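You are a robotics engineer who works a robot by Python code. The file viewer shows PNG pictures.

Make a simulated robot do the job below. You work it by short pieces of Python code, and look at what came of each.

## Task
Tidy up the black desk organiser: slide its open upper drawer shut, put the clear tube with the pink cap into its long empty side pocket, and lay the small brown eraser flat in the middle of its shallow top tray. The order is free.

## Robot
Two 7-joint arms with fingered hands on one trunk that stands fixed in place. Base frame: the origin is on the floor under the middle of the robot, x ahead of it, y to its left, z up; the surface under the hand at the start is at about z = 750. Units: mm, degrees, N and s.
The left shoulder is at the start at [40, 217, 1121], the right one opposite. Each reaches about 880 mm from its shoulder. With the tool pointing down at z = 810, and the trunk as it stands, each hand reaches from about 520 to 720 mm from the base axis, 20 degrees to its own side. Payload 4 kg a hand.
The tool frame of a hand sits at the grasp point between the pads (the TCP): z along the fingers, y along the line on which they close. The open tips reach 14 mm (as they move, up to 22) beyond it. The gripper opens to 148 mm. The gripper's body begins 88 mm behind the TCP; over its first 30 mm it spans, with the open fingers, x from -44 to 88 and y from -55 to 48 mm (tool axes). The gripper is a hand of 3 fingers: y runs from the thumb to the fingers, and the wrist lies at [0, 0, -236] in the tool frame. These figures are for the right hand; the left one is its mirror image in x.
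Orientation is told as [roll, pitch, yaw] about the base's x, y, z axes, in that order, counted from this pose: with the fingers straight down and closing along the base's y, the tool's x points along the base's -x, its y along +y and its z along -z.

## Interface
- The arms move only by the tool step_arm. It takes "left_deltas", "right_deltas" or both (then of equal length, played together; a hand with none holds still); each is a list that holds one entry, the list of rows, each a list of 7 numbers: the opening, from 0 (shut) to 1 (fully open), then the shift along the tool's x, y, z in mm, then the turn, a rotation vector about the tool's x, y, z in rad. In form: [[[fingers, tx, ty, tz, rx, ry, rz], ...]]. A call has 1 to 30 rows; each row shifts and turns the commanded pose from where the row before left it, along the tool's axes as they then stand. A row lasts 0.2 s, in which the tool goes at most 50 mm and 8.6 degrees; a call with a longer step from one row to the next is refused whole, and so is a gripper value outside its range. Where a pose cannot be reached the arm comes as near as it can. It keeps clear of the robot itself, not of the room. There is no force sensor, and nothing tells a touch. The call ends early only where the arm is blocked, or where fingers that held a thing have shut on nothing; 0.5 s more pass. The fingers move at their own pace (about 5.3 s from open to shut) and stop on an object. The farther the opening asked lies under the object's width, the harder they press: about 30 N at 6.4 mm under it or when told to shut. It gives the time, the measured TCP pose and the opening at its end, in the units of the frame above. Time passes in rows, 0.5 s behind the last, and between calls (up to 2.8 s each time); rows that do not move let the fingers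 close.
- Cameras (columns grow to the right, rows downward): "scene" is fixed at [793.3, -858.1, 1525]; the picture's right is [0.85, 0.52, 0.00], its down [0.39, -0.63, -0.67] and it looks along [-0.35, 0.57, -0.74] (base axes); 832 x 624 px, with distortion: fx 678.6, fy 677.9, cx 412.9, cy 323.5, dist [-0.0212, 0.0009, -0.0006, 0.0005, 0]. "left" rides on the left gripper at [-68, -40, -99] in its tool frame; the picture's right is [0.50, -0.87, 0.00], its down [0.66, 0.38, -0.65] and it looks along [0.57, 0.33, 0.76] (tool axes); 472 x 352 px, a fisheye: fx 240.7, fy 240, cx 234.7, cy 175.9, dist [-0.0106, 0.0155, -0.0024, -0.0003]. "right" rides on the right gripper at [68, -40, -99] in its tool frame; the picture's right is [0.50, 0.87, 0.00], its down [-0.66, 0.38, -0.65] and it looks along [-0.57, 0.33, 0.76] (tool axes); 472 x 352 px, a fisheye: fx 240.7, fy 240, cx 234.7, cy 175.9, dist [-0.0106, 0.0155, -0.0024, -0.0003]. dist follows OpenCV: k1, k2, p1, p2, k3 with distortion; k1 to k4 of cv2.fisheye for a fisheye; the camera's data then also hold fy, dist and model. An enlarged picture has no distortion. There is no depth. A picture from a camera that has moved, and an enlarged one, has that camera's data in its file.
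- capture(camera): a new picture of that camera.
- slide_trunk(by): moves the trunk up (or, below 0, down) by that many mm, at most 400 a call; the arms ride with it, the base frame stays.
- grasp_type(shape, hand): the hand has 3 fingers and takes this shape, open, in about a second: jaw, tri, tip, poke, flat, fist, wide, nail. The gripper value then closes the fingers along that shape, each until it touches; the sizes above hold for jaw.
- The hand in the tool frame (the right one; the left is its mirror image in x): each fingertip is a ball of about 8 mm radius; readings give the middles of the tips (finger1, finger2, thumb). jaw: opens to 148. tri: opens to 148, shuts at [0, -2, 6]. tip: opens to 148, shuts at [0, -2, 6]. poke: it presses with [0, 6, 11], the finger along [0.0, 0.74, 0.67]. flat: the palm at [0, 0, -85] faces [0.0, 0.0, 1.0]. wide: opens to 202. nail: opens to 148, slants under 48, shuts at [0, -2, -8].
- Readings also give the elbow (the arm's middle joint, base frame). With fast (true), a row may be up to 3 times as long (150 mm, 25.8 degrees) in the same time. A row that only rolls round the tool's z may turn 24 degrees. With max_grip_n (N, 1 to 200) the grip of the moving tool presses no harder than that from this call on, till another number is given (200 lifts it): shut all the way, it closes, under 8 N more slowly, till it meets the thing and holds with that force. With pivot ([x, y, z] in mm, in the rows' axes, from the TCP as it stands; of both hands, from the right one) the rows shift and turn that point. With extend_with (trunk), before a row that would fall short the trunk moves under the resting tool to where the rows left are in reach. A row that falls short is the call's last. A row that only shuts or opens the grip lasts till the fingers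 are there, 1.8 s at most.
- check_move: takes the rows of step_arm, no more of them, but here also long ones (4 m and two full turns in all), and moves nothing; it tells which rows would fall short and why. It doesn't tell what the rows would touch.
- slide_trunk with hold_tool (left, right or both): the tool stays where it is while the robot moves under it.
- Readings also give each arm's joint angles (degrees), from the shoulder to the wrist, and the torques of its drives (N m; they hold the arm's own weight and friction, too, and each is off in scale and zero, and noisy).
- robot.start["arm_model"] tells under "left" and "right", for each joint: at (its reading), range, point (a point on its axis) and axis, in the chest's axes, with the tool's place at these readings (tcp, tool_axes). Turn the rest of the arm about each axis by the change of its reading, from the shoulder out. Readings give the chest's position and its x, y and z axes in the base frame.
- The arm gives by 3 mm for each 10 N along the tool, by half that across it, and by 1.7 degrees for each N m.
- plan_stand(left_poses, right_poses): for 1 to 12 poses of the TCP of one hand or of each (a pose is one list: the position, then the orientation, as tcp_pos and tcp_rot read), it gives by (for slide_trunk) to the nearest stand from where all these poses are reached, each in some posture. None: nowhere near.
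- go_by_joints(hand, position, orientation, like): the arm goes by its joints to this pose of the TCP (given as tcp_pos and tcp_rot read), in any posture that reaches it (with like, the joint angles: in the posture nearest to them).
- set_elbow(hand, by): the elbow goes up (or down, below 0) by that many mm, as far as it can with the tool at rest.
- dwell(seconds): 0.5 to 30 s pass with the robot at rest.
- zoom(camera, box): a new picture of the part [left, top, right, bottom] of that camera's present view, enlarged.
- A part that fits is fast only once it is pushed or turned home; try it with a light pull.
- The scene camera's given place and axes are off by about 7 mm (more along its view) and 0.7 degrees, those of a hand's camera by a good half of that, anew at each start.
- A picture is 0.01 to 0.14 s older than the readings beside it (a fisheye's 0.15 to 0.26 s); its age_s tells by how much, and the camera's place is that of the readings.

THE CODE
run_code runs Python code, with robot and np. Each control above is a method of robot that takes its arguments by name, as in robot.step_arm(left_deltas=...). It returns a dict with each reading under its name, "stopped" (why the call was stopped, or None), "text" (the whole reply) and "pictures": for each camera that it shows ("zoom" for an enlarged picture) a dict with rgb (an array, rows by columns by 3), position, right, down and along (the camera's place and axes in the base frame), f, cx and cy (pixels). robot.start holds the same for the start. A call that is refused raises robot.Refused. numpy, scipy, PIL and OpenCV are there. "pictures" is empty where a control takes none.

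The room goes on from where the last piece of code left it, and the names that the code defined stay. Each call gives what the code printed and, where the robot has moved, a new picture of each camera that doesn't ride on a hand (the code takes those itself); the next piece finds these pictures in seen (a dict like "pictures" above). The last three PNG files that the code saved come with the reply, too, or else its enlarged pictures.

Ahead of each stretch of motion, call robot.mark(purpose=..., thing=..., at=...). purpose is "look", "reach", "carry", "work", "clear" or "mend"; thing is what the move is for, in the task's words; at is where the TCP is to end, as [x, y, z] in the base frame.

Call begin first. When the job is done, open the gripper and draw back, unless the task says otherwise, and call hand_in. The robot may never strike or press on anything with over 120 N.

Request:
begin()

```text
The code runs in /workdir/runs/start0.
time_s: 0.0
left_tcp_pos: [449.6, -47.5, 1057.2]
left_tcp_rot: [0.0, 0.2, 0.2]
left_grip_width: 147.9
left_shape: jaw
left_fingertips: [[-72.2, 41.4, 5.8], [71.3, 41.0, 5.3], [0.3, -81.5, 6.1]]
left_joint angles: [114.0, 5.7, -90.9, 86.2, -103.8, 113.7, -46.3]
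left_joint torques: [16.74, 1.6, 6.38, -1.55, -0.05, 0.02, -0.32]
left_elbow: [375.1, 222.5, 1270.7]
right_tcp_pos: [348.9, -376.1, 1126.9]
right_tcp_rot: [0.1, 0.0, -0.1]
right_grip_width: 147.8
right_shape: jaw
right_fingertips: [[71.0, 41.0, 5.9], [-70.9, 40.2, 6.0], [-0.2, -82.1, 6.1]]
right_joint angles: [-6.1, 128.3, 23.3, 110.9, -83.8, 107.4, 86.4]
right_joint torques: [8.45, 9.49, 3.83, -4.08, -0.08, 0.05, -0.11]
right_elbow: [91.5, -499.7, 1352.3]
trunk travel left (down, up): [-291.0, 214.0]
chest position: [4.7, -1.5, 1121.9]
chest axes: [[1.0, 0.0002, -0.0037], [-0.0002, 1.0, 0.0018], [0.0037, -0.0018, 1.0]]
at 0 s; pictures: scene
```

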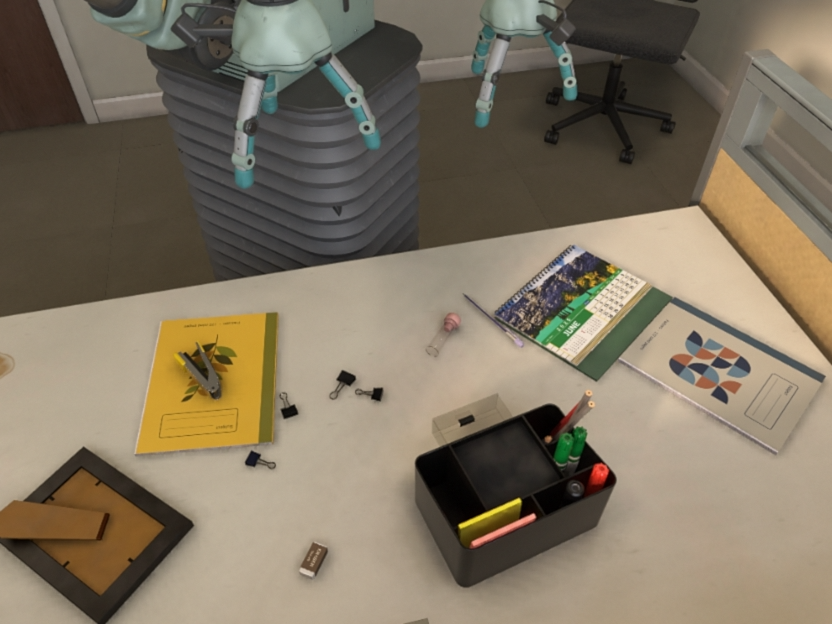

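```python
import numpy as np, cv2
from PIL import Image
print(robot.start.keys())
print(robot.start['arm_model'])
s=robot.start['pictures']['scene']
print({k:v for k,v in s.items() if k!='rgb'})
z1=robot.zoom(camera='scene',box=[400,370,640,600])
z2=robot.zoom(camera='scene',box=[390,280,510,380])
z3=robot.zoom(camera='scene',box=[260,510,380,610])
print(z1['text'])
print({k:v for k,v in z1['pictures']['zoom'].items() if k!='rgb'}, z1['pictures']['zoom']['rgb'].shape)
```

```text
dict_keys(['stopped', 'text', 'time_s', 'left_tcp_pos', 'left_tcp_rot', 'left_grip_width', 'left_shape', 'left_fingertips', 'left_joint angles', 'left_joint torques', 'left_elbow', 'right_tcp_pos', 'right_tcp_rot', 'right_grip_width', 'right_shape', 'right_fingertips', 'right_joint angles', 'right_joint torques', 'right_elbow', 'trunk travel left (down, up)', 'chest position', 'chest axes', 'pictures', 'arm_model'])
{'left': {'at': [113.99, 5.73, -90.89, 86.2, -103.8, 113.69, -46.35], 'range': [[-66.0, 170.0], [-23.0, 147.0], [-147.0, 147.0], [2.0, 144.0], [-164.0, 164.0], [-164.0, 164.0], [-172.0, 172.0]], 'point': [[35.8, 148.4, 0.7], [35.8, 218.6, 0.6], [135.3, 229.6, 45.2], [370.2, 225.4, 150.3], [411.2, 142.8, 167.4], [441.0, -43.4, 177.9], [441.3, -43.6, 122.9]], 'axis': [[0.0, -1.0, 0.0018], [-0.4099, 0.0017, 0.9121], [-0.9076, -0.1007, -0.4077], [0.4085, 0.0138, -0.9127], [-0.1575, 0.986, -0.0555], [0.5929, 0.6302, 0.5013], [-0.0057, 0.0036, 1.0]], 'slides': [False, False, False, False, False, False, False], 'tcp': [442.3, -44.3, -57.8], 'tool_axes': [[-1.0, -0.0031, -0.0056], [-0.0031, 1.0, -0.0036], [0.0057, -0.0036, -1.0]]}, 'right': {'at': [-6.08, 128.29, 23.26, 110.9, -83.77, 107.41, 86.4], 'range': [[-66.0, 170.0], [-23.0, 147.0], [-147.0, 147.0], [2.0, 144.0], [-164.0, 164.0], [-164.0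, 164.0], [-172.0, 172.0]], 'point': [[35.8, -144.4, 1.2], [35.8, -214.5, 1.3], [42.8, -300.4, 69.0], [87.4, -493.4, 233.4], [175.8, -467.6, 251.2], [338.4, -371.5, 247.3], [338.8, -371.7, 192.3]], 'axis': [[0.0, -1.0, 0.0018], [-0.9948, 0.0002, 0.1022], [0.0633, -0.7838, 0.6178], [-0.3191, 0.5707, 0.7567], [0.8608, 0.5086, -0.0206], [0.0592, 0.863, -0.5018], [0.0074, -0.0023, -1.0]], 'slides': [False, False, False, False, False, False, False], 'tcp': [340.1, -372.1, 11.7], 'tool_axes': [[-1.0, 0.0014, -0.0074], [0.0014, 1.0, -0.0023], [0.0074, -0.0023, -1.0]]}}
{'position': array([ 793.3, -858.1, 1525. ]), 'right': array([0.852 , 0.5235, 0.    ]), 'down': array([ 0.3876, -0.6307, -0.6723]), 'along': array([-0.352 ,  0.5728, -0.7403]), 'f': 678.6, 'cx': 412.9, 'cy': 323.5, 'fy': 677.9, 'dist': array([-0.0212,  0.0009, -0.0006,  0.0005,  0.    ]), 'model': 'radial', 'age_s': 0.076}
2.70 times; it has an f, cx and cy of its own
{'position': array([ 793.3, -858.1, 1525. ]), 'right': array([0.852 , 0.5235, 0.    ]), 'down': array([ 0.3876, -0.6307, -0.6723]), 'along': array([-0.352 ,  0.5728, -0.7403]), 'f': 1834.5, 'cx': 124.7, 'cy': -126.0, 'age_s': 0.076} (627, 832, 3)
at 0 s; pictures: 002_zoom.png, 003_zoom.png, 004_zoom.png
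```

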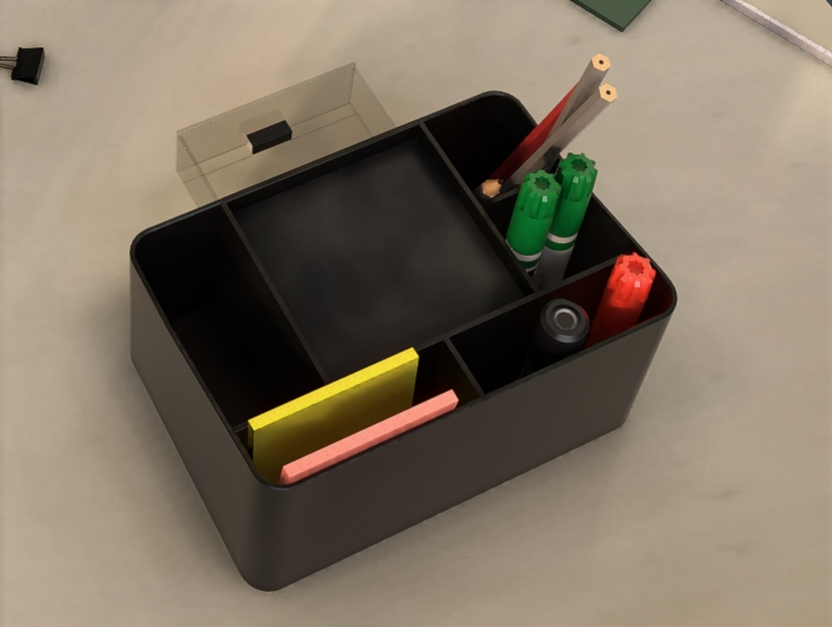

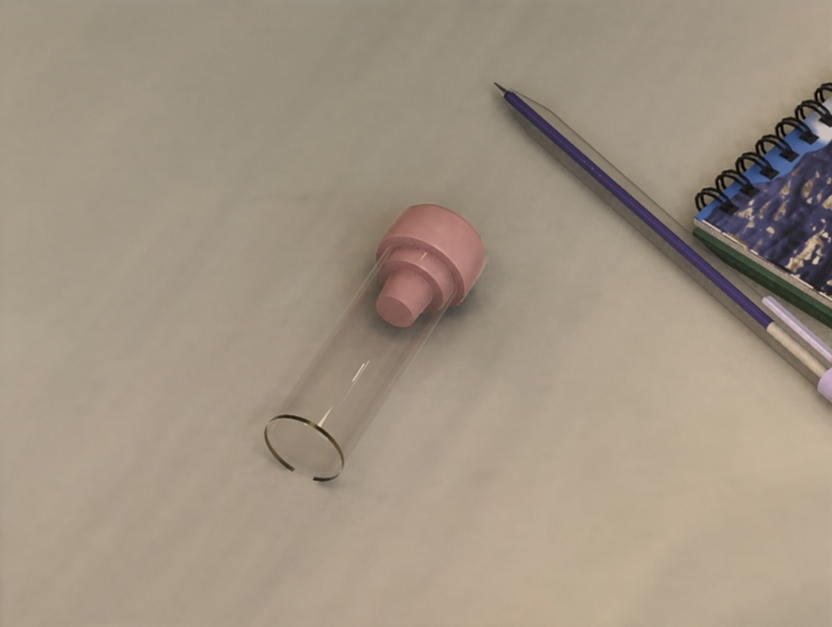

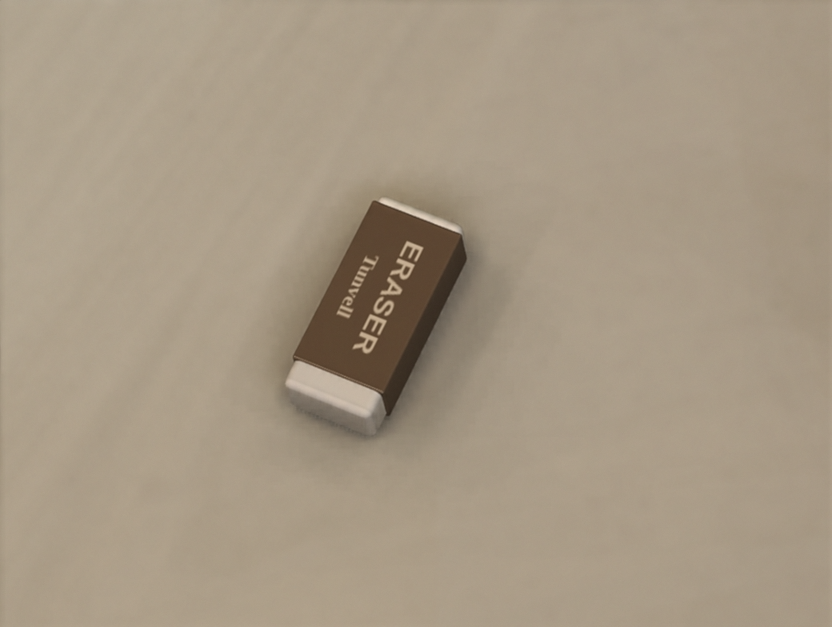

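```python
Z1=z1['pictures']['zoom'];Z2=z2['pictures']['zoom'];Z3=z3['pictures']['zoom']
L0=robot.capture(camera='left')['pictures']['left']
R0=robot.capture(camera='right')['pictures']['right']
for p in (L0,R0): print({k:v for k,v in p.items() if k!='rgb'})
def save(p,name,k=2):
    a=p['rgb'] if isinstance(p,dict) else p
    Image.fromarray(cv2.resize(a,None,fx=k,fy=k,interpolation=cv2.INTER_CUBIC)).save(name)
save(L0,'L0.png');save(R0,'R0.png')
```

```text
{'position': array([ 519.1,  -87. , 1157.2]), 'right': array([-4.972e-01, -8.676e-01,  3.000e-04]), 'down': array([-0.6549,  0.3756,  0.6557]), 'along': array([-0.569 ,  0.3258, -0.755 ]), 'f': 240.7, 'cx': 234.7, 'cy': 175.9, 'fy': 240.0, 'dist': array([-0.0106,  0.0155, -0.0024, -0.0003]), 'model': 'fisheye', 'age_s': 0.183}
{'position': array([ 278.9, -415.3, 1225.8]), 'right': array([-0.4995,  0.8663,  0.0014]), 'down': array([0.6559, 0.3771, 0.654 ]), 'along': array([ 0.5661,  0.3275, -0.7565]), 'f': 240.7, 'cx': 234.7, 'cy': 175.9, 'fy': 240.0, 'dist': array([-0.0106,  0.0155, -0.0024, -0.0003]), 'model': 'fisheye', 'age_s': 0.217}
at 0 s; pictures: L0.png, R0.png
```

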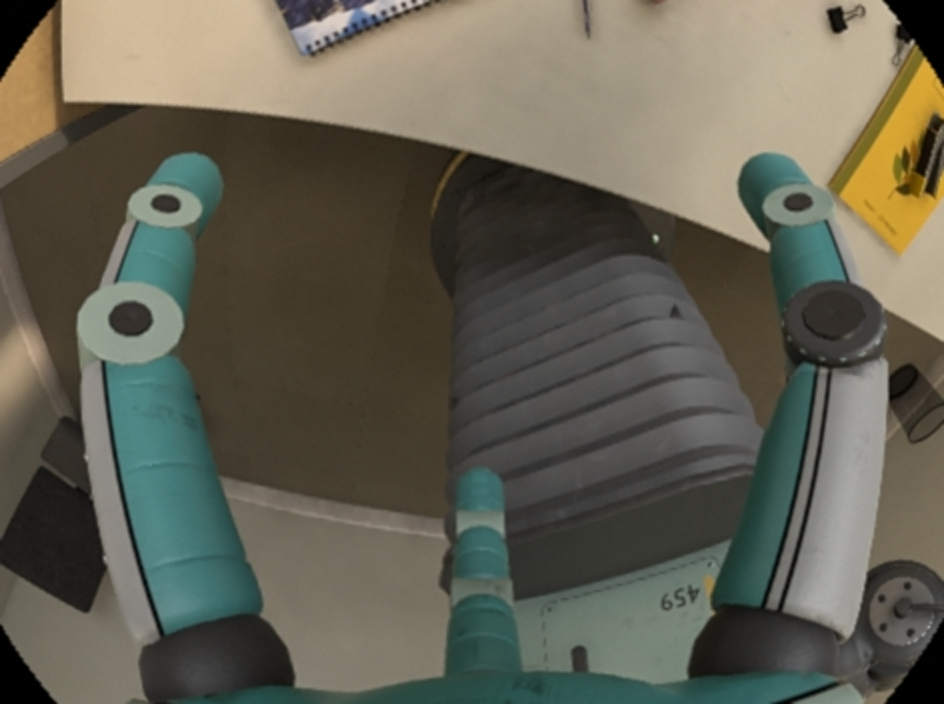

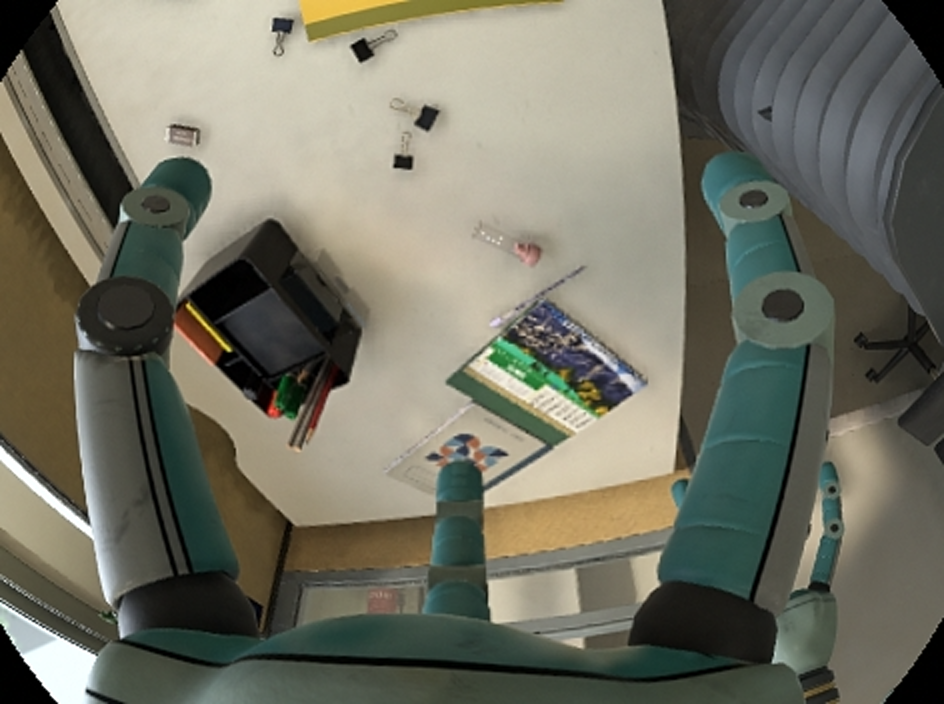

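```python
RZ1=robot.zoom(camera='right',box=[75,100,205,230])['pictures']['zoom']
RZ2=robot.zoom(camera='right',box=[225,95,305,155])['pictures']['zoom']
RZ3=robot.zoom(camera='right',box=[60,45,120,90])['pictures']['zoom']
for p in (RZ1,RZ2,RZ3): print({k:v for k,v in p.items() if k!='rgb'},p['rgb'].shape)
save(RZ1,'a.png');save(RZ2,'b.png');save(RZ3,'c.png')
```

```text
{'position': array([ 278.9, -415.3, 1225.8]), 'right': array([-0.4995,  0.8663,  0.0014]), 'down': array([0.6559, 0.3771, 0.654 ]), 'along': array([ 0.5661,  0.3275, -0.7565]), 'f': 679.9, 'cx': 556.1, 'cy': 275.9, 'age_s': 0.217} (472, 472, 3)
{'position': array([ 278.9, -415.3, 1225.8]), 'right': array([-0.4995,  0.8663,  0.0014]), 'down': array([0.6559, 0.3771, 0.654 ]), 'along': array([ 0.5661,  0.3275, -0.7565]), 'f': 1326.6, 'cx': 55.8, 'cy': 534.0, 'age_s': 0.217} (472, 472, 3)
{'position': array([ 278.9, -415.3, 1225.8]), 'right': array([-0.4995,  0.8663,  0.0014]), 'down': array([0.6559, 0.3771, 0.654 ]), 'along': array([ 0.5661,  0.3275, -0.7565]), 'f': 983.8, 'cx': 1006.7, 'cy': 814.9, 'age_s': 0.217} (472, 472, 3)
at 0 s; pictures: a.png, b.png, c.png
```

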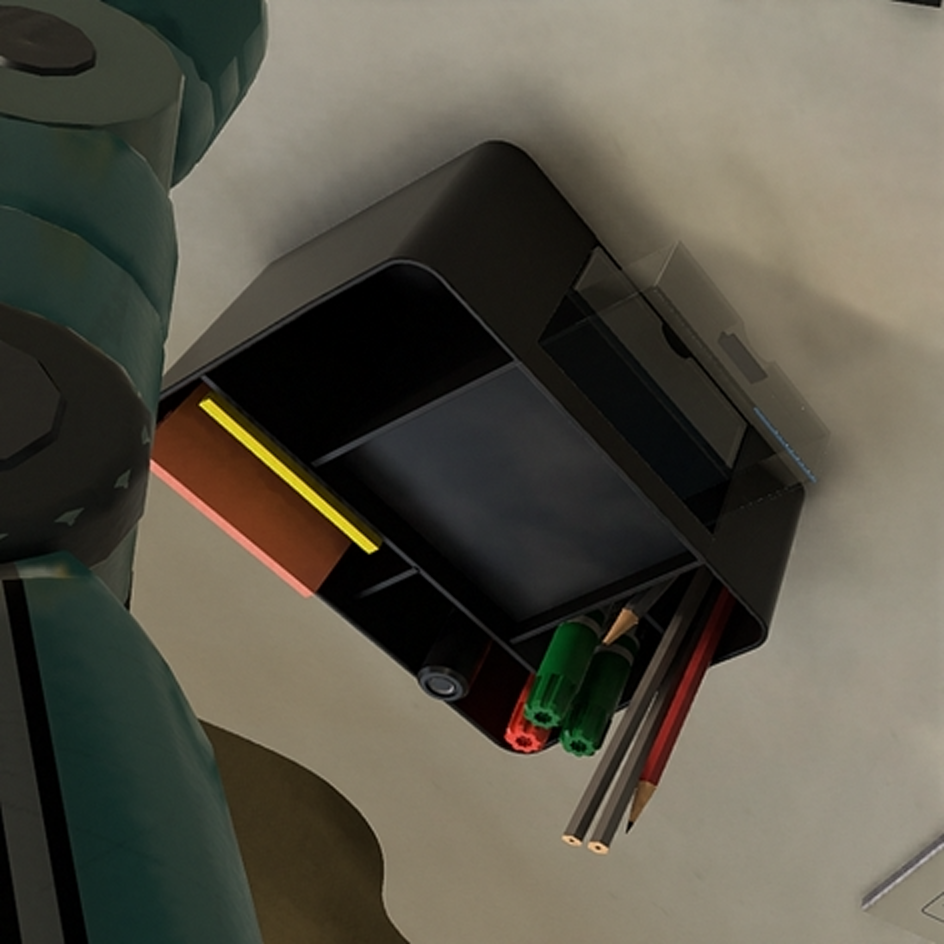

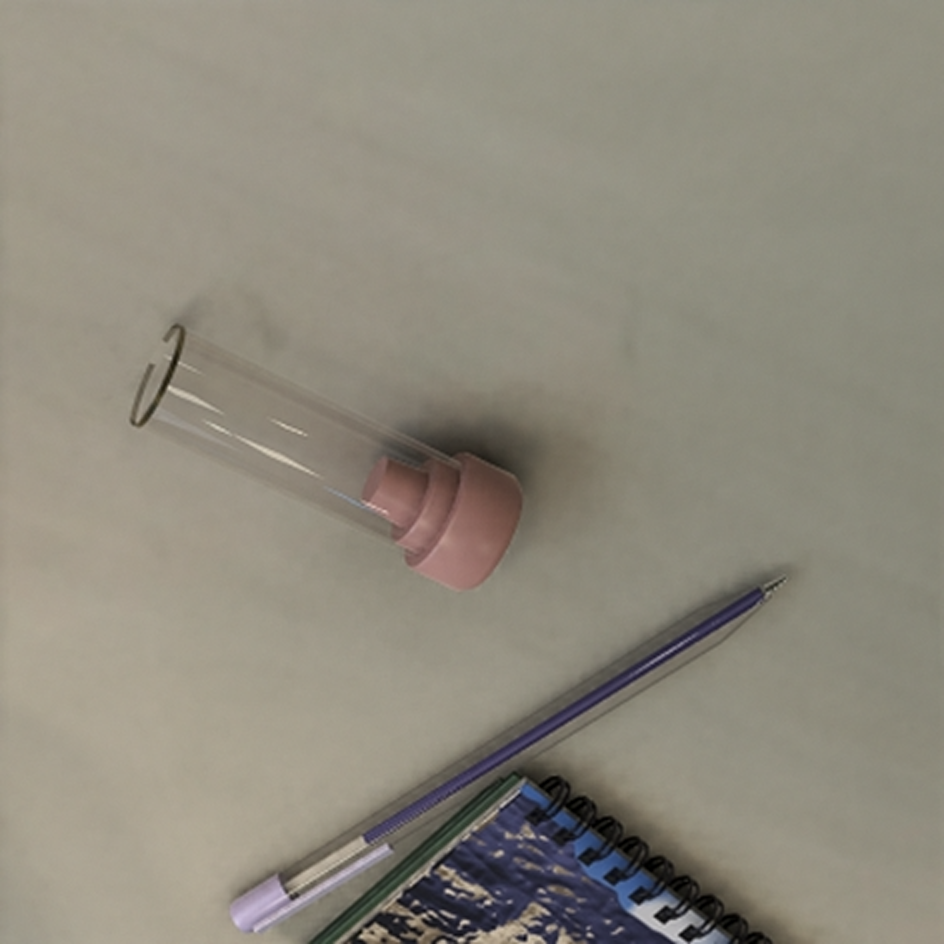

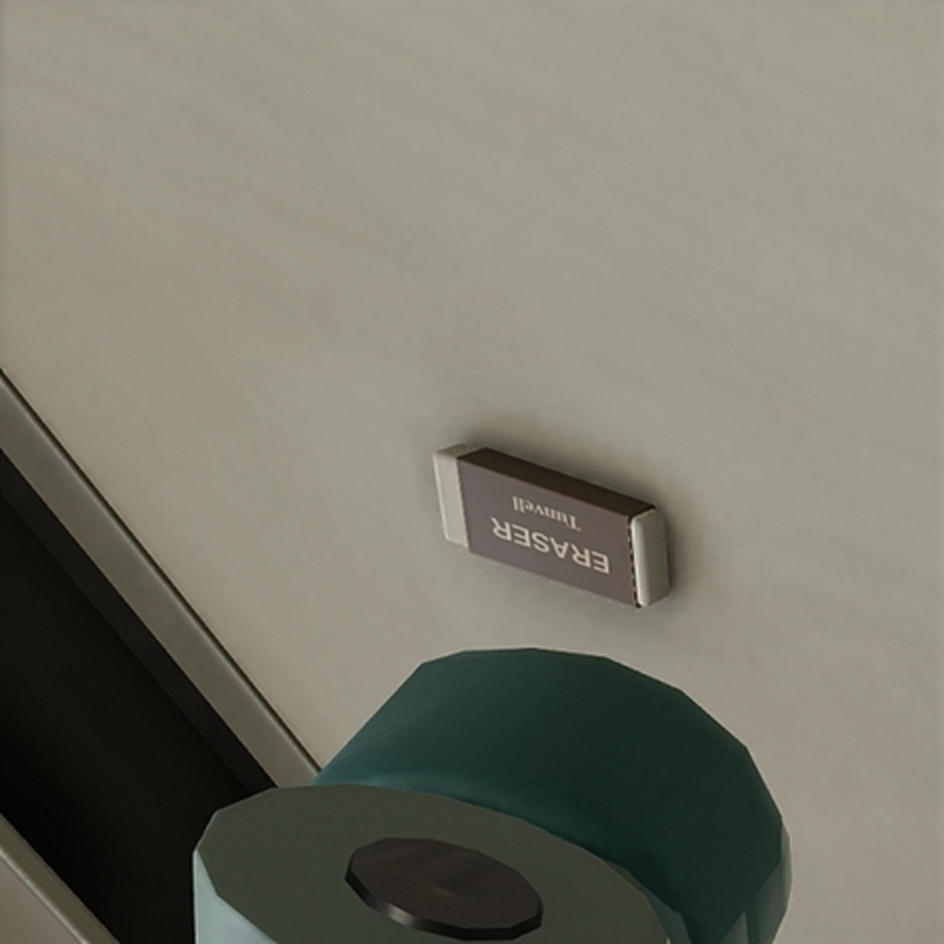

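```python
def ray(p,u,v,k=1):
    u=(u+0.5)/k-0.5; v=(v+0.5)/k-0.5
    fx=p['f'];fy=p.get('fy',fx)
    if p.get('dist') is not None:
        K=np.array([[fx,0,p['cx']],[0,fy,p['cy']],[0,0,1.]])
        pt=np.array([[[u,v]]],float)
        if p['model']=='fisheye': x,y=cv2.fisheye.undistortPoints(pt,K,np.array(p['dist']))[0,0]
        else: x,y=cv2.undistortPoints(pt,K,np.array(p['dist']))[0,0]
    else: x,y=(u-p['cx'])/fx,(v-p['cy'])/fy
    d=x*np.array(p['right'])+y*np.array(p['down'])+np.array(p['along'])
    return np.array(p['position'],float),d/np.linalg.norm(d)
def onz(r,z):
    o,d=r; return o+d*(z-o[2])/d[2]
def tri(*rs):
    A=np.zeros((3,3));b=np.zeros(3)
    for o,d in rs:
        M=np.eye(3)-np.outer(d,d);A+=M;b+=M@o
    P=np.linalg.solve(A,b)
    return P,[float(np.linalg.norm(np.cross(P-o,d))) for o,d in rs]
def proj(p,P,k=1):
    P=np.atleast_2d(P)-np.array(p['position'])
    X=np.stack([P@np.array(p['right']),P@np.array(p['down']),P@np.array(p['along'])],1)
    fx=p['f'];fy=p.get('fy',fx)
    K=np.array([[fx,0,p['cx']],[0,fy,p['cy']],[0,0,1.]])
    if p.get('dist') is not None:
        if p['model']=='fisheye': uv=cv2.fisheye.projectPoints(X[None],np.zeros(3),np.zeros(3),K,np.array(p['dist']))[0][0]
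        else: uv=cv2.projectPoints(X,np.zeros(3),np.zeros(3),K,np.array(p['dist']))[0][:,0]
    else: uv=np.stack([X[:,0]/X[:,2]*fx+p['cx'],X[:,1]/X[:,2]*fy+p['cy']],1)
    return (uv+0.5)*k-0.5
np.set_printoptions(precision=1,suppress=True)
pairs={
'pencil1':((Z1,601,62),(RZ1,598,849)),
'pencil2':((Z1,608,93),(RZ1,572,840)),
'blackpen':((Z1,564,318),(RZ1,442,684)),
'green1':((Z1,541,183),(RZ1,542,717)),
'green2':((Z1,577,165),(RZ1,579,745)),
'red':((Z1,635,267),(RZ1,524,741)),
'trayFL':((Z1,224,201),(RZ1,519,359)),
'trayFR':((Z1,421,120),(RZ1,701,561)),
'div':((Z1,446,336),(RZ1,417,569)),
'drawerTL':((Z1,177,131),(RZ1,657,285)),
'drawerTR':((Z1,355,63),(RZ1,815,481)),
'pentip':((Z2,495,83),(RZ2,788,577)),
'tubebottom':((Z2,304,447),(RZ2,158,375)),
'plugend':((Z2,394,310),(RZ2,376,482)),
'er1':((Z3,374,201),(RZ3,629,517)),
'er2':((Z3,462,235),(RZ3,636,607)),
'er3':((Z3,383,393),(RZ3,469,551)),
'er4':((Z3,293,358),(RZ3,457,459)),
}
T={}
for n,(a,b) in pairs.items():
    ra=ray(*a);rb=ray(*b,k=2)
    T[n],e=tri(ra,rb);print(n,T[n],np.array(e))
```

```text
pencil1 [ 725.4 -375.3  919.7] [0.9 0.9]
pencil2 [ 733.  -384.3  914.3] [0.7 0.7]
blackpen [ 753.  -449.9  850. ] [0.4 0.4]
green1 [ 722.3 -410.8  873.8] [0.6 0.6]
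green2 [ 731.6 -394.2  873.4] [0.8 0.8]
red [ 769.2 -413.1  851.3] [0.6 0.6]
trayFL [ 601.6 -463.5  829.4] [0.6 0.6]
trayFR [ 657.5 -379.7  831. ] [0.2 0.2]
div [ 713.4 -473.6  833.4] [0.1 0.1]
drawerTL [ 560.2 -432.5  813.7] [0. 0.]
drawerTR [ 613.  -353.8  813.4] [0.1 0.1]
pentip [ 454.3 -151.   740.1] [0.5 0.5]
tubebottom [ 477.7 -289.7  748.1] [0. 0.]
plugend [ 475.  -241.1  749.5] [0.4 0.4]
er1 [ 508.7 -623.3  752.1] [0.3 0.3]
er2 [ 527.2 -620.   752.2] [0.5 0.5]
er3 [ 533.  -652.3  752.4] [0.4 0.4]
er4 [ 514.7 -655.7  752.3] [0.1 0.1]
at 0 s; pictures: none, as the robot has not moved
```

```python
H1=robot.zoom(camera='scene',box=[200,40,410,200])['pictures']['zoom']
H2=robot.zoom(camera='scene',box=[440,10,610,140])['pictures']['zoom']
Z4=robot.zoom(camera='scene',box=[400,430,560,600])['pictures']['zoom']
def bright(a,g=0.45):
    a=a['rgb'] if isinstance(a,dict) else a
    return (255*(a/255.)**g).astype(np.uint8)
from scipy.spatial.transform import Rotation as Rot
R0m=np.diag([-1.,1,-1])
def rpy2R(r): return Rot.from_euler('xyz',r,degrees=True).as_matrix()@R0m
def R2rpy(R): return Rot.from_matrix(R@R0m.T).as_euler('xyz',degrees=True)
st=robot.start
def tips(st,h='right'):
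    return np.array(st[h+'_tcp_pos'])+np.array(st[h+'_fingertips'])@rpy2R(st[h+'_tcp_rot']).T
for H,h,n in ((H1,'right','a.png'),(H2,'left','b.png')):
    im=H['rgb'].copy()
    for P,uv in zip(tips(st,h),proj(H,tips(st,h))):
        r=8*H['f']/((P-H['position'])@H['along'])
        cv2.circle(im,(int(round(uv[0])),int(round(uv[1]))),int(round(r)),(255,0,0),1)
        print(h,P,uv,r)
    save(im,n,1)
save(bright(Z4),'c.png',1)
```

```text
right [ 278.  -335.  1121.1] [279.5 235.8] 27.00971084988664
right [ 419.9 -336.  1121. ] [675.3 376.7] 28.87821726098113
right [ 349.  -458.2 1120.7] [186.4 520.4] 30.766942643524594
left [ 521.6   -5.8 1051.1] [622.5 381.3] 27.714437176624934
left [ 378.1   -6.7 1052.1] [181.3 254.2] 26.326992025802856
left [ 449.6 -129.  1051.1] [202.  505.5] 29.120889812859648
at 0 s; pictures: a.png, b.png, c.png
```

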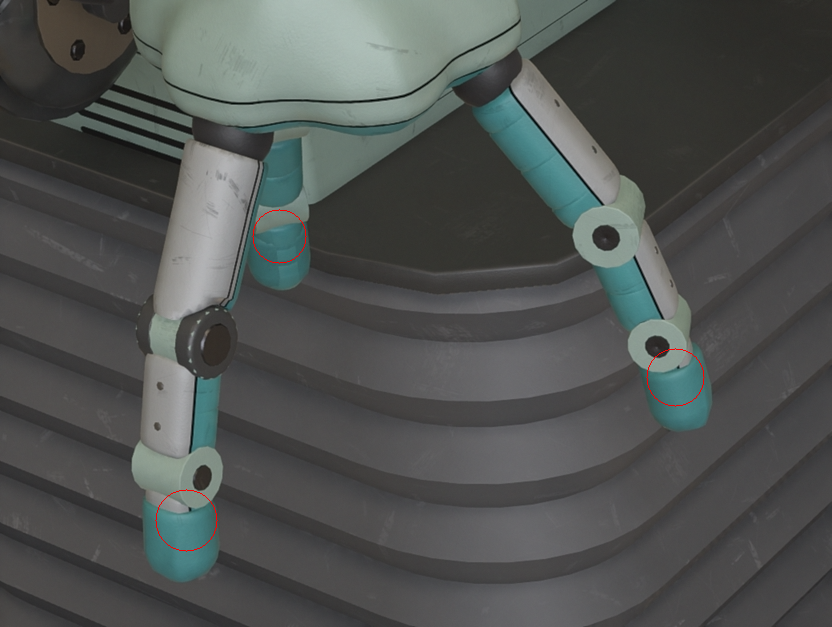

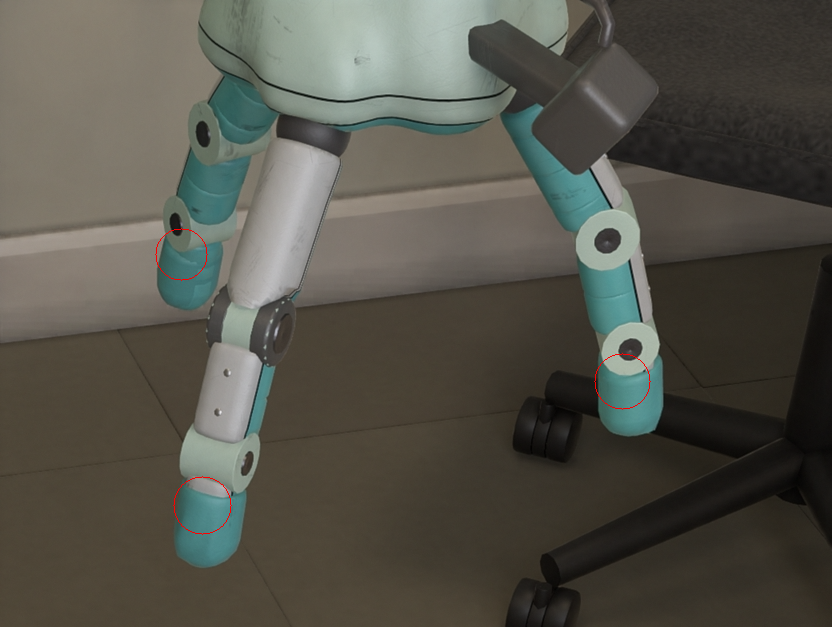

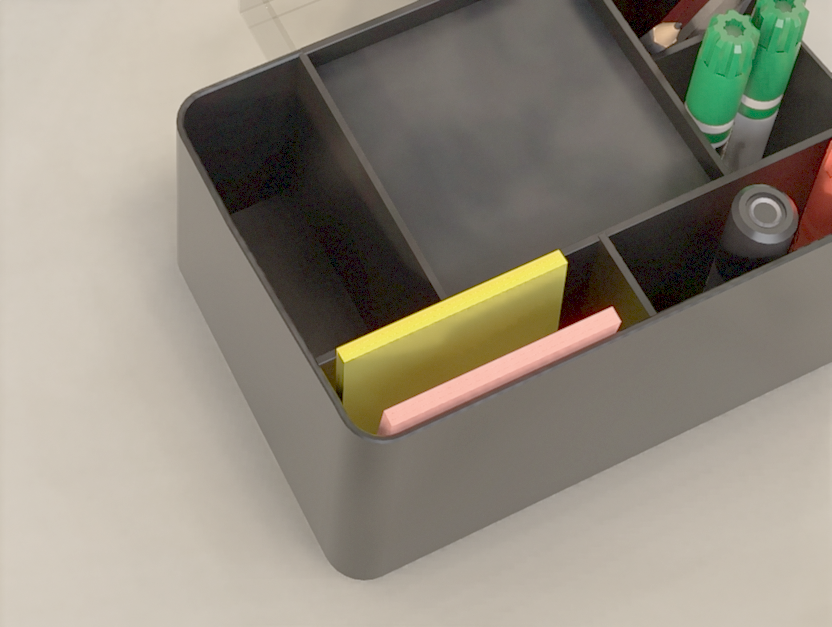

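```python
RF1=robot.zoom(camera='right',box=[335,60,415,125])['pictures']['zoom']
RF2=robot.zoom(camera='right',box=[195,215,265,285])['pictures']['zoom']
RF3=robot.zoom(camera='right',box=[45,62,125,127])['pictures']['zoom']
def sphere_outline(p,P,r,k=1):
    o=np.array(p['position']);d=P-o;D=np.linalg.norm(d);d=d/D
    a=np.cross(d,[0.3,0.2,1]);a/=np.linalg.norm(a);b=np.cross(d,a)
    t=np.linspace(0,2*np.pi,60);s=r/D;c=np.sqrt(1-s*s)
    return proj(p,o+100*(c*d+s*(np.outer(np.cos(t),a)+np.outer(np.sin(t),b))),k)
ims=[]
for H,P in zip((RF1,RF2,RF3),tips(st)):
    im=H['rgb'].copy()
    cv2.polylines(im,[np.round(sphere_outline(H,P,8)).astype(np.int32)],True,(255,0,0),1)
    ims.append(im)
save(np.hstack(ims),'a.png',1)
LZ1=robot.zoom(camera='left',box=[265,0,345,50])['pictures']['zoom']
LZ2=robot.zoom(camera='left',box=[400,60,472,135])['pictures']['zoom']
LZ3=robot.zoom(camera='left',box=[130,0,200,50])['pictures']['zoom']
save(np.hstack([LZ1['rgb'],LZ2['rgb'],LZ3['rgb']]),'b.png',1)
Z5=robot.zoom(camera='scene',box=[130,295,400,490])['pictures']['zoom']
Z6=robot.zoom(camera='scene',box=[480,190,720,390])['pictures']['zoom']
save(np.hstack([Z5['rgb'],Z6['rgb']]),'c.png',1)
```

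```text
at 0 s; pictures: a.png, b.png, c.png
```

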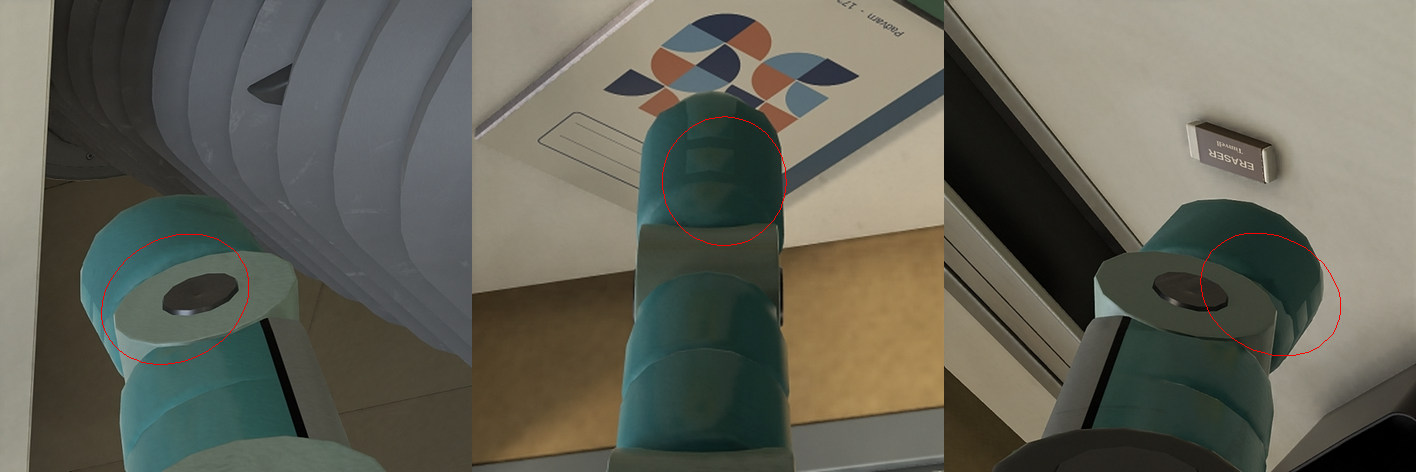

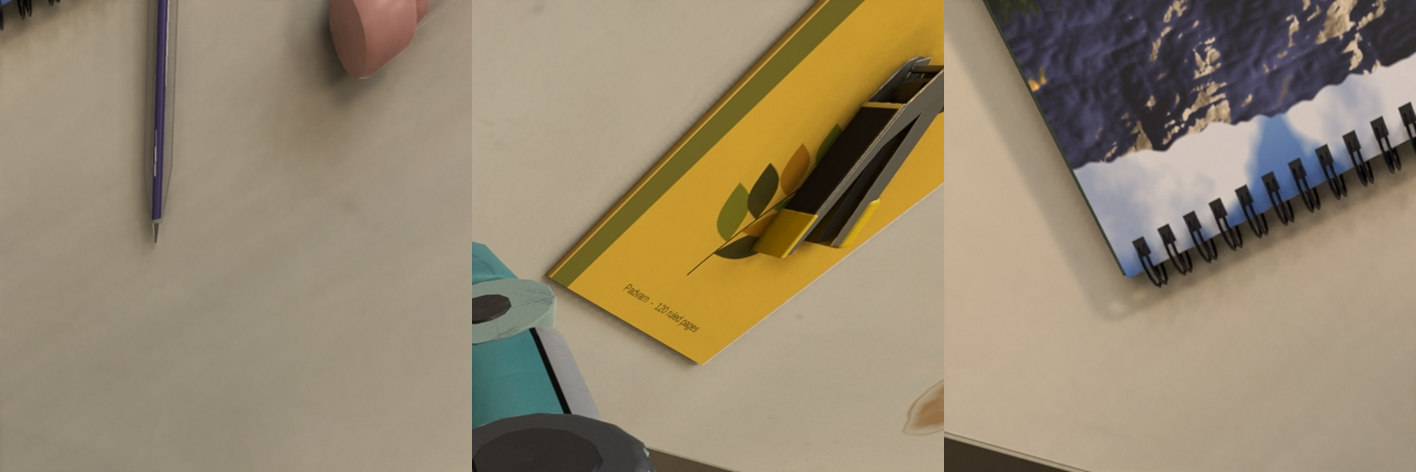

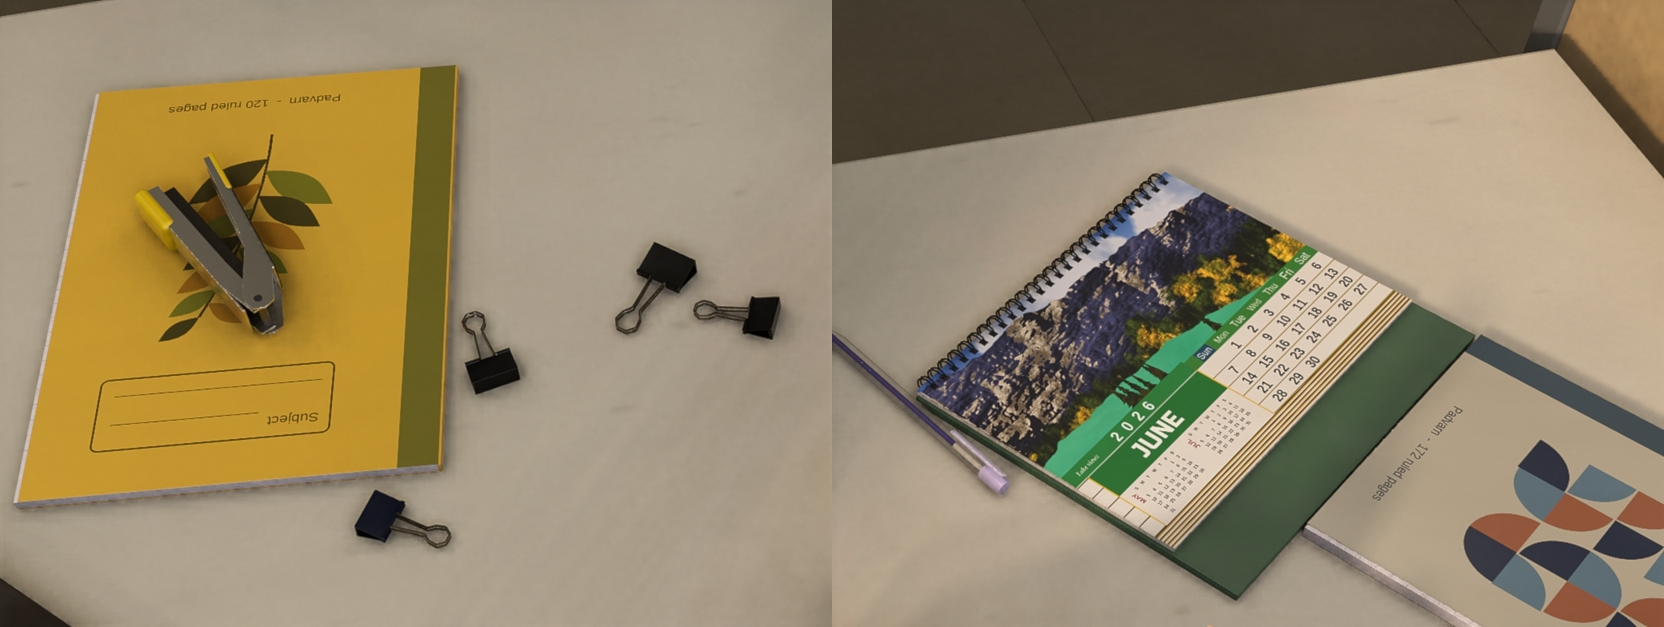

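```python
RZ4=robot.zoom(camera='right',box=[215,140,350,250])['pictures']['zoom']
RZ5=robot.zoom(camera='right',box=[125,0,230,95])['pictures']['zoom']
LZ4=robot.zoom(camera='left',box=[15,30,60,70])['pictures']['zoom']
save(RZ4,'a.png');save(RZ5,'b.png');save(LZ4,'c.png',1)
```

```text
at 0 s; pictures: a.png, b.png, c.png
```

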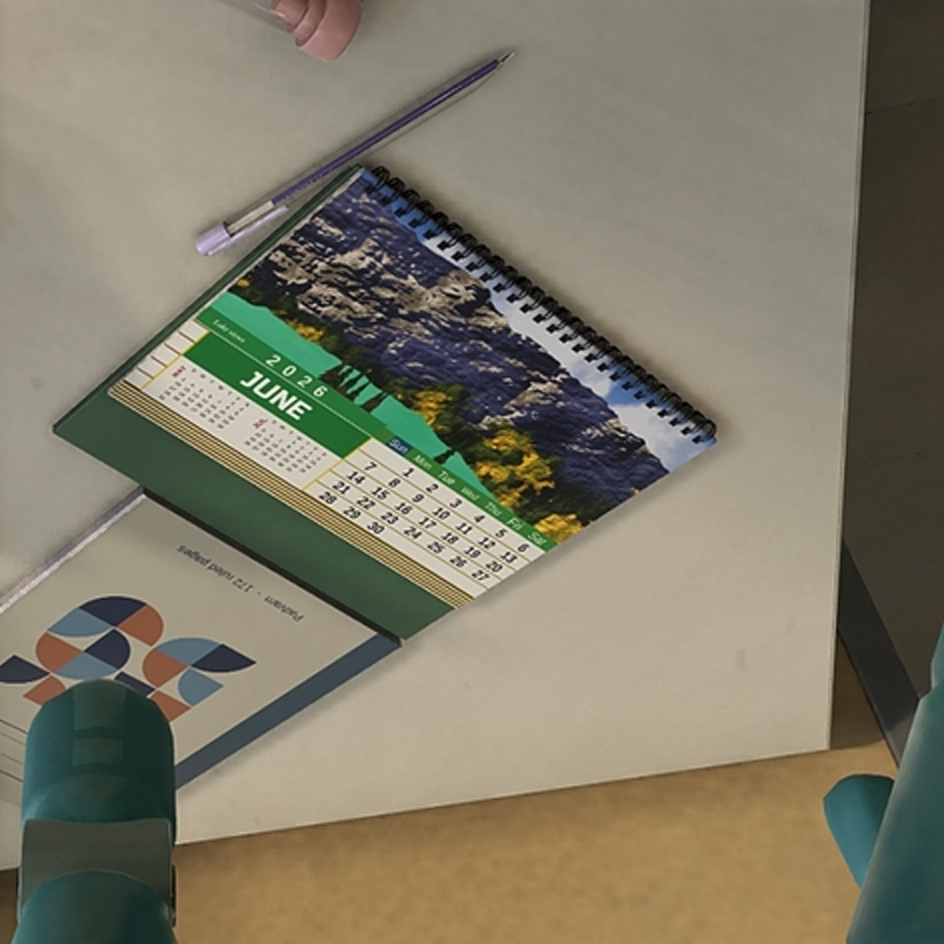

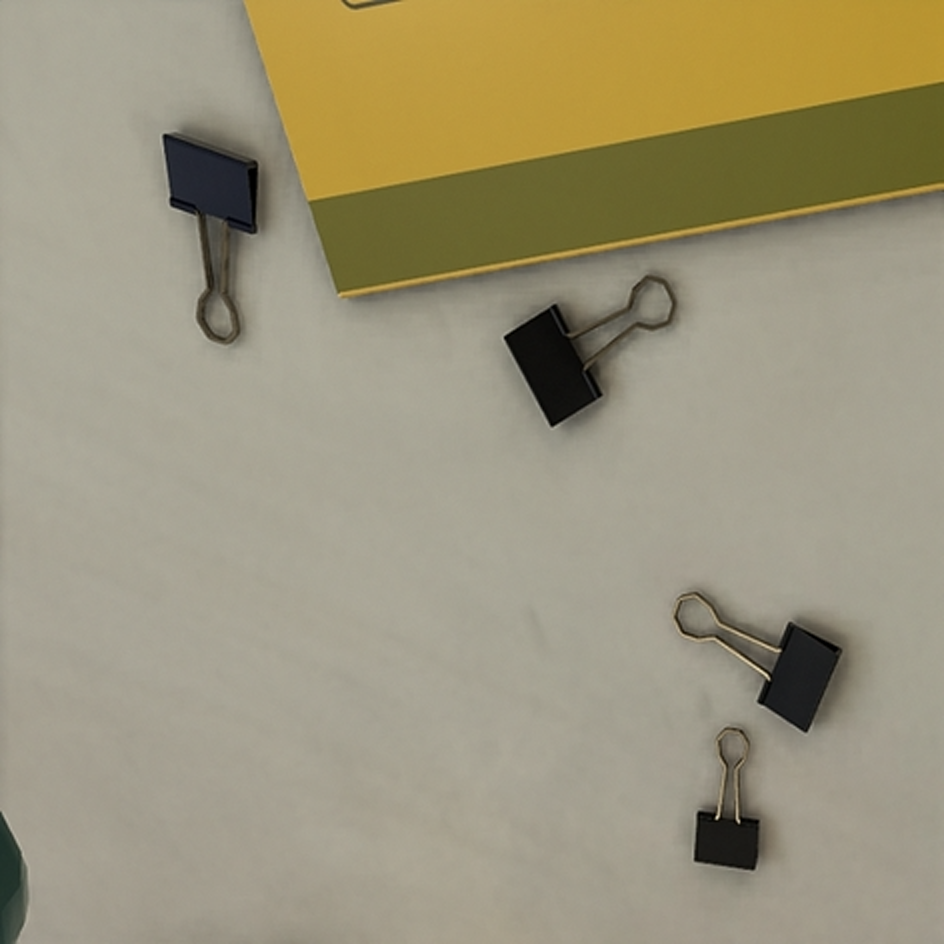

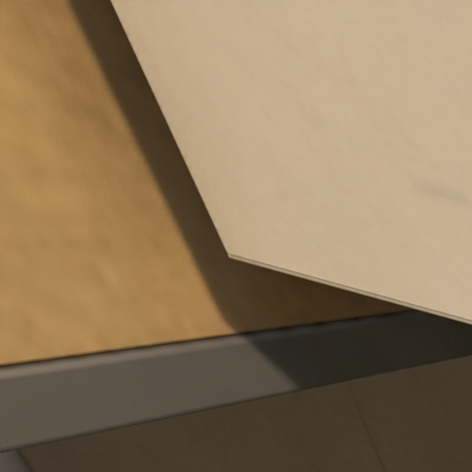

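```python
from scipy.optimize import least_squares
for p in (Z1,Z2,Z3,Z4,Z5,Z6,H1,H2): p['cam']='scene'
for p in (R0,RZ1,RZ2,RZ3,RZ4,RZ5,RF1,RF2,RF3): p['cam']='right'
for p in (L0,LZ1,LZ2,LZ3,LZ4): p['cam']='left'
CAL={c:np.zeros(6) for c in ('scene','right','left')}
def cal(p,C=None):
    c=(C or CAL)[p['cam']]
    M=np.stack([p['right'],p['down'],p['along']],1)
    q=dict(p);q['position']=p['position']+M@c[:3]
    M2=M@Rot.from_rotvec(np.radians(c[3:])).as_matrix()
    q['right'],q['down'],q['along']=M2.T
    return q
OBS={n:[a+(1,),b+(2,)] for n,(a,b) in pairs.items()}
OBS['pentip'].append((LZ1,156,243,1))
OBS['deskcorner']=[(Z6,1557-832,49,1),(RZ4,828,749,2),(LZ4,228,255,1)]
OBS['calcorner']=[(Z6,1167-832,171.5,1),(RZ4,718,441,2),(LZ3,1128-944,277,1)]
OBS['stem']=[(Z5,272,135,1),(LZ2,688-472,275,1)]
OBS['ycorner']=[(Z5,99,94,1),(LZ2,699-472,365,1)]
OBS['ygreen']=[(Z5,420,68,1),(LZ2,567-472,287,1)]
OBS['ygreen2']=[(Z5,397,467,1),(RZ5,308,201,2)]
OBS['n6']=[(Z6,1315-832,266,1),(RZ4,523,548,2)]
OBS['leaf']=[(Z6,1541-832,439,1),(RZ4,256,662,2)]
OBS['calg']=[(Z6,1238-832,597,1),(RZ4,52,430,2)]
KNOWN=[]
for H,P,uv in zip([H1]*3+[H2]*3,list(tips(st))+list(tips(st,'left')),[(279.5,261),(679,400),(181,550),(630,406),(187,282),(207,537)]):
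    KNOWN.append((H,P,uv,0.7))
for H,P,uv in zip((RF1,RF2,RF3),tips(st),[(162,267),(711-472,160),(1233-944,268)]):
    KNOWN.append((H,P,uv,0.8))
def BA(verbose=True):
    names=list(OBS)
    def unpack(x): return {c:x[6*i:6*i+6] for i,c in enumerate(('scene','right','left'))}
    def res(x,out=None):
        C=unpack(x);r=[]
        r+=list(C['scene']/np.array([5,5,8,.5,.5,.5]))
        for c in ('right','left'): r+=list(C[c]/np.array([2.5,2.5,4,.3,.3,.3]))
        cache={}
        def cc(p):
            if id(p) not in cache: cache[id(p)]=cal(p,C)
            return cache[id(p)]
        for n in names:
            rs=[ray(cc(p),u,v,k) for p,u,v,k in OBS[n]]
            P,e=tri(*rs)
            if out is not None: out[n]=(P,e)
            for o,d in rs: r+=list(np.cross(P-o,d)/0.5)
        for H,P,uv,s in KNOWN:
            o,d=ray(cc(H),*uv);r+=list(np.cross(P-o,d)/s)
            if out is not None and verbose: print('known',round(np.linalg.norm(np.cross(P-o,d)),2),end=' ')
        return np.array(r)
    sol=least_squares(res,np.concatenate([CAL[c] for c in ('scene','right','left')]),loss='soft_l1')
    CAL.update(unpack(sol.x));out={};res(sol.x,out)
    print()
    for c in CAL: print(c,np.round(CAL[c],2).tolist())
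    for n,(P,e) in out.items():
        T[n]=P
        if verbose: print(n,P,np.array(e))
BA()
```

```text
known 0.56 known 0.78 known 0.71 known 0.71 known 0.22 known 0.88 known 0.29 known 0.52 known 1.49 
scene [0.2, -3.38, 8.55, 0.43, -0.1, 0.08]
right [2.53, 2.9, 1.52, -0.12, -0.06, 0.28]
left [-1.24, 0.59, 3.2, -0.12, -0.45, 0.21]
pencil1 [ 718.6 -372.7  927.3] [0.3 0.3]
pencil2 [ 726.1 -381.6  921.8] [0.1 0.1]
blackpen [ 745.4 -445.9  858.5] [0. 0.]
green1 [ 715.3 -407.5  882.1] [0.1 0.1]
green2 [ 724.5 -391.3  881.8] [0.2 0.2]
red [ 761.3 -409.9  860. ] [0.1 0.1]
trayFL [ 596.2 -458.7  838.7] [0.7 0.7]
trayFR [ 651.3 -376.7  840.8] [0.6 0.6]
div [ 706.3 -469.   842.2] [0.2 0.2]
drawerTL [ 555.5 -428.2  823.9] [0. 0.]
drawerTR [ 607.5 -351.3  824.1] [0.2 0.2]
pentip [ 452.1 -154.1  756.6] [0.  0.  0.1]
tubebottom [ 474.6 -288.6  762.3] [0. 0.]
plugend [ 472.1 -241.4  764.3] [0.2 0.2]
er1 [ 504.6 -615.2  761.9] [0.2 0.2]
er2 [ 522.8 -612.   762. ] [0. 0.]
er3 [ 528.4 -643.9  761.8] [0.1 0.1]
er4 [ 510.4 -647.1  761.7] [0.4 0.4]
deskcorner [710.6 278.1 752.1] [0.  0.2 0.2]
calcorner [559.5  46.9 759.2] [0.4 0.3 0.3]
stem [ 180.7 -427.   759.3] [0.2 0.2]
ycorner [  86.1 -450.5  757. ] [0. 0.]
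ygreen [ 213.3 -353.5  758.6] [0.1 0.1]
ygreen2 [ 358.  -541.5  758.1] [0.2 0.2]
n6 [655.1  15.9 760.9] [0.4 0.4]
leaf [790.3 -44.4 760.4] [0.1 0.1]
calg [ 700.1 -208.3  755.5] [0.2 0.2]
at 0 s; pictures: none, as the robot has not moved
```

```python
ZT=840.5
def at(p,u,v,z,k=1): return onz(ray(cal(p),u,v,k),z)
FL=at(Z1,224,201,ZT);FR=at(Z1,421,120,ZT)
ev=(FR-FL);ev/=np.linalg.norm(ev);eu=np.array([ev[1],-ev[0],0]);ez=np.array([0,0,1.])
print(FL,FR,np.degrees(np.arctan2(eu[1],eu[0])))
O=FL.copy();O[2]=0
def loc(P): return np.array([(P-O)@eu,(P-O)@ev,P[2]])
def wor(u,v,z): return O+u*eu+v*ev+z*ez
for n,a in {'FL':(Z4,303,54),'div_back':(Z4,441,300),'outer wall a':(Z4,186,140),'outer wall b':(Z4,316,366),'outer wall c':(Z4,345,418),'front a':(Z4,205,90),'trayBR':(Z4,728,179),'divT':(Z4,602,235),'back a':(Z4,400,436),'back b':(Z4,800,252)}.items():
    print('S',n,loc(at(*a,ZT)))
for n,a in {'FL':(RZ1,519,359),'FR':(RZ1,701,561),'div_back':(RZ1,312,464),'outer wall a':(RZ1,380,267),'outer wall b':(RZ1,203,375),'front a':(RZ1,450,285),'trayBR':(RZ1,508,642),'divT':(RZ1,417,569)}.items():
    print('R',n,loc(at(*a,ZT,2)))
for n in ('drawerTL','drawerTR','pencil1','pencil2','green1','green2','blackpen','red'): print(n,loc(T[n]))
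def tr(*obs):
    P,e=tri(*[ray(cal(p),u,v,k) for p,u,v,k in obs]);return P,np.array(e)
for n,o in {'drawerBL':[(Z1,177,170,1),(RZ1,680,241,2)],'knob':[(Z1,269,132,1),(RZ1,743,358,2)],'yelL':[(Z1,251,423,1),(RZ1,203,402,2)],'yelR':[(Z1,416,353,1),(RZ1,376,549,2)],'pinkR':[(Z1,456,394,1),(RZ1,310,595,2)]}.items():
    P,e=tr(*o);print(n,loc(P),e)
# floor of pocket, of tray
o,d=ray(cal(Z4),232,214); t=(1-(o-O)@eu)/(d@eu); print('pocket floor',loc(o+t*d))
o,d=ray(cal(Z4),400,32); t=(1-(o-O)@eu)/(d@eu); print('tray floor',loc(o+t*d))
# tube
for n,a in {'b1':(RZ2,180,324),'b2':(RZ2,134,426),'c1':(RZ2,465,452),'c2':(RZ2,407,565),'t1':(RZ2,516,477),'t2':(RZ2,460,590)}.items():
    T['tube_'+n]=at(*a,762 if n[0]=='b' else 764,2);print(n,T['tube_'+n])
for n,a in {'b1':(Z2,265,431),'b2':(Z2,344,464),'c1':(Z2,377,250),'c2':(Z2,470,290),'t1':(Z2,397,216),'t2':(Z2,486,258)}.items():
    print(n,at(*a,762 if n[0]=='b' else 764,1))
```

```text
[ 597.  -459.1  840.5] [ 651.5 -375.9  840.5] -33.215627328376335
S FL [  0.5  -0.6 840.5]
S div_back [ 93.8  -2.7 840.5]
S outer wall a [ 12.8 -47.9 840.5]
S outer wall b [ 96.4 -45.8 840.5]
S outer wall c [114.  -45.6 840.5]
S front a [ -0.9 -34.7 840.5]
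S trayBR [ 96.3  97.  840.5]
S divT [ 96.   51.9 840.5]
S back a [125.5 -33.9 840.5]
S back b [126.3 102.7 840.5]
R FL [ -2.3  -1.5 840.5]
R FR [  0.4  98.1 840.5]
R div_back [ 94.   -1.7 840.5]
R outer wall a [ 12.4 -47.8 840.5]
R outer wall b [ 96.6 -45.2 840.5]
R front a [ -2.5 -32.8 840.5]
R trayBR [ 95.7  97.3 840.5]
R divT [ 98.5  52.1 840.5]
drawerTL [-51.6   3.1 823.9]
drawerTR [-50.2  95.9 824.1]
pencil1 [ 54.4 138.8 927.3]
pencil2 [ 65.5 135.5 921.8]
green1 [ 70.7 107.9 882.1]
green2 [ 69.6 126.5 881.8]
blackpen [117.   92.3 858.5]
red [110.5 131.2 860. ]
drawerBL [-51.3   3.7 792.1] [0. 0.]
knob [-46.4  49.4 801.2] [0.1 0.1]
yelL [ 98.6 -39.4 847.6] [0. 0.]
yelR [ 99.5  35.5 845.4] [0. 0.]
pinkR [126.1  35.7 857.4] [0.2 0.2]
pocket floor [  1.  -24.6 757.1]
tray floor [  1.   35.3 830.3]
b1 [ 463.9 -290.2  762. ]
b2 [ 486.1 -287.2  762. ]
c1 [ 458.5 -229.7  764. ]
c2 [ 484.6 -225.6  764. ]
t1 [ 458.1 -218.1  764. ]
t2 [ 484.1 -213.2  764. ]
b1 [ 464.2 -288.9  762. ]
b2 [ 485.1 -288.   762. ]
c1 [ 458.6 -226.4  764. ]
c2 [ 484.3 -226.2  764. ]
t1 [ 457.1 -214.   764. ]
t2 [ 482.5 -214.9  764. ]
at 0 s; pictures: none, as the robot has not moved
```

```python
def zoom(cam,box):
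    p=robot.zoom(camera=cam,box=[int(b) for b in box])['pictures']['zoom'];p['cam']=cam;return p
def cap(cam):
    p=robot.capture(camera=cam)['pictures'][cam];p['cam']=cam;return p
Z7=zoom('scene',[420,380,530,460]);RZ6=zoom('right',[135,115,195,175])
save(bright(Z7,0.7),'a.png',1);save(bright(RZ6,0.6),'b.png')
```

```text
at 0 s; pictures: a.png, b.png
```

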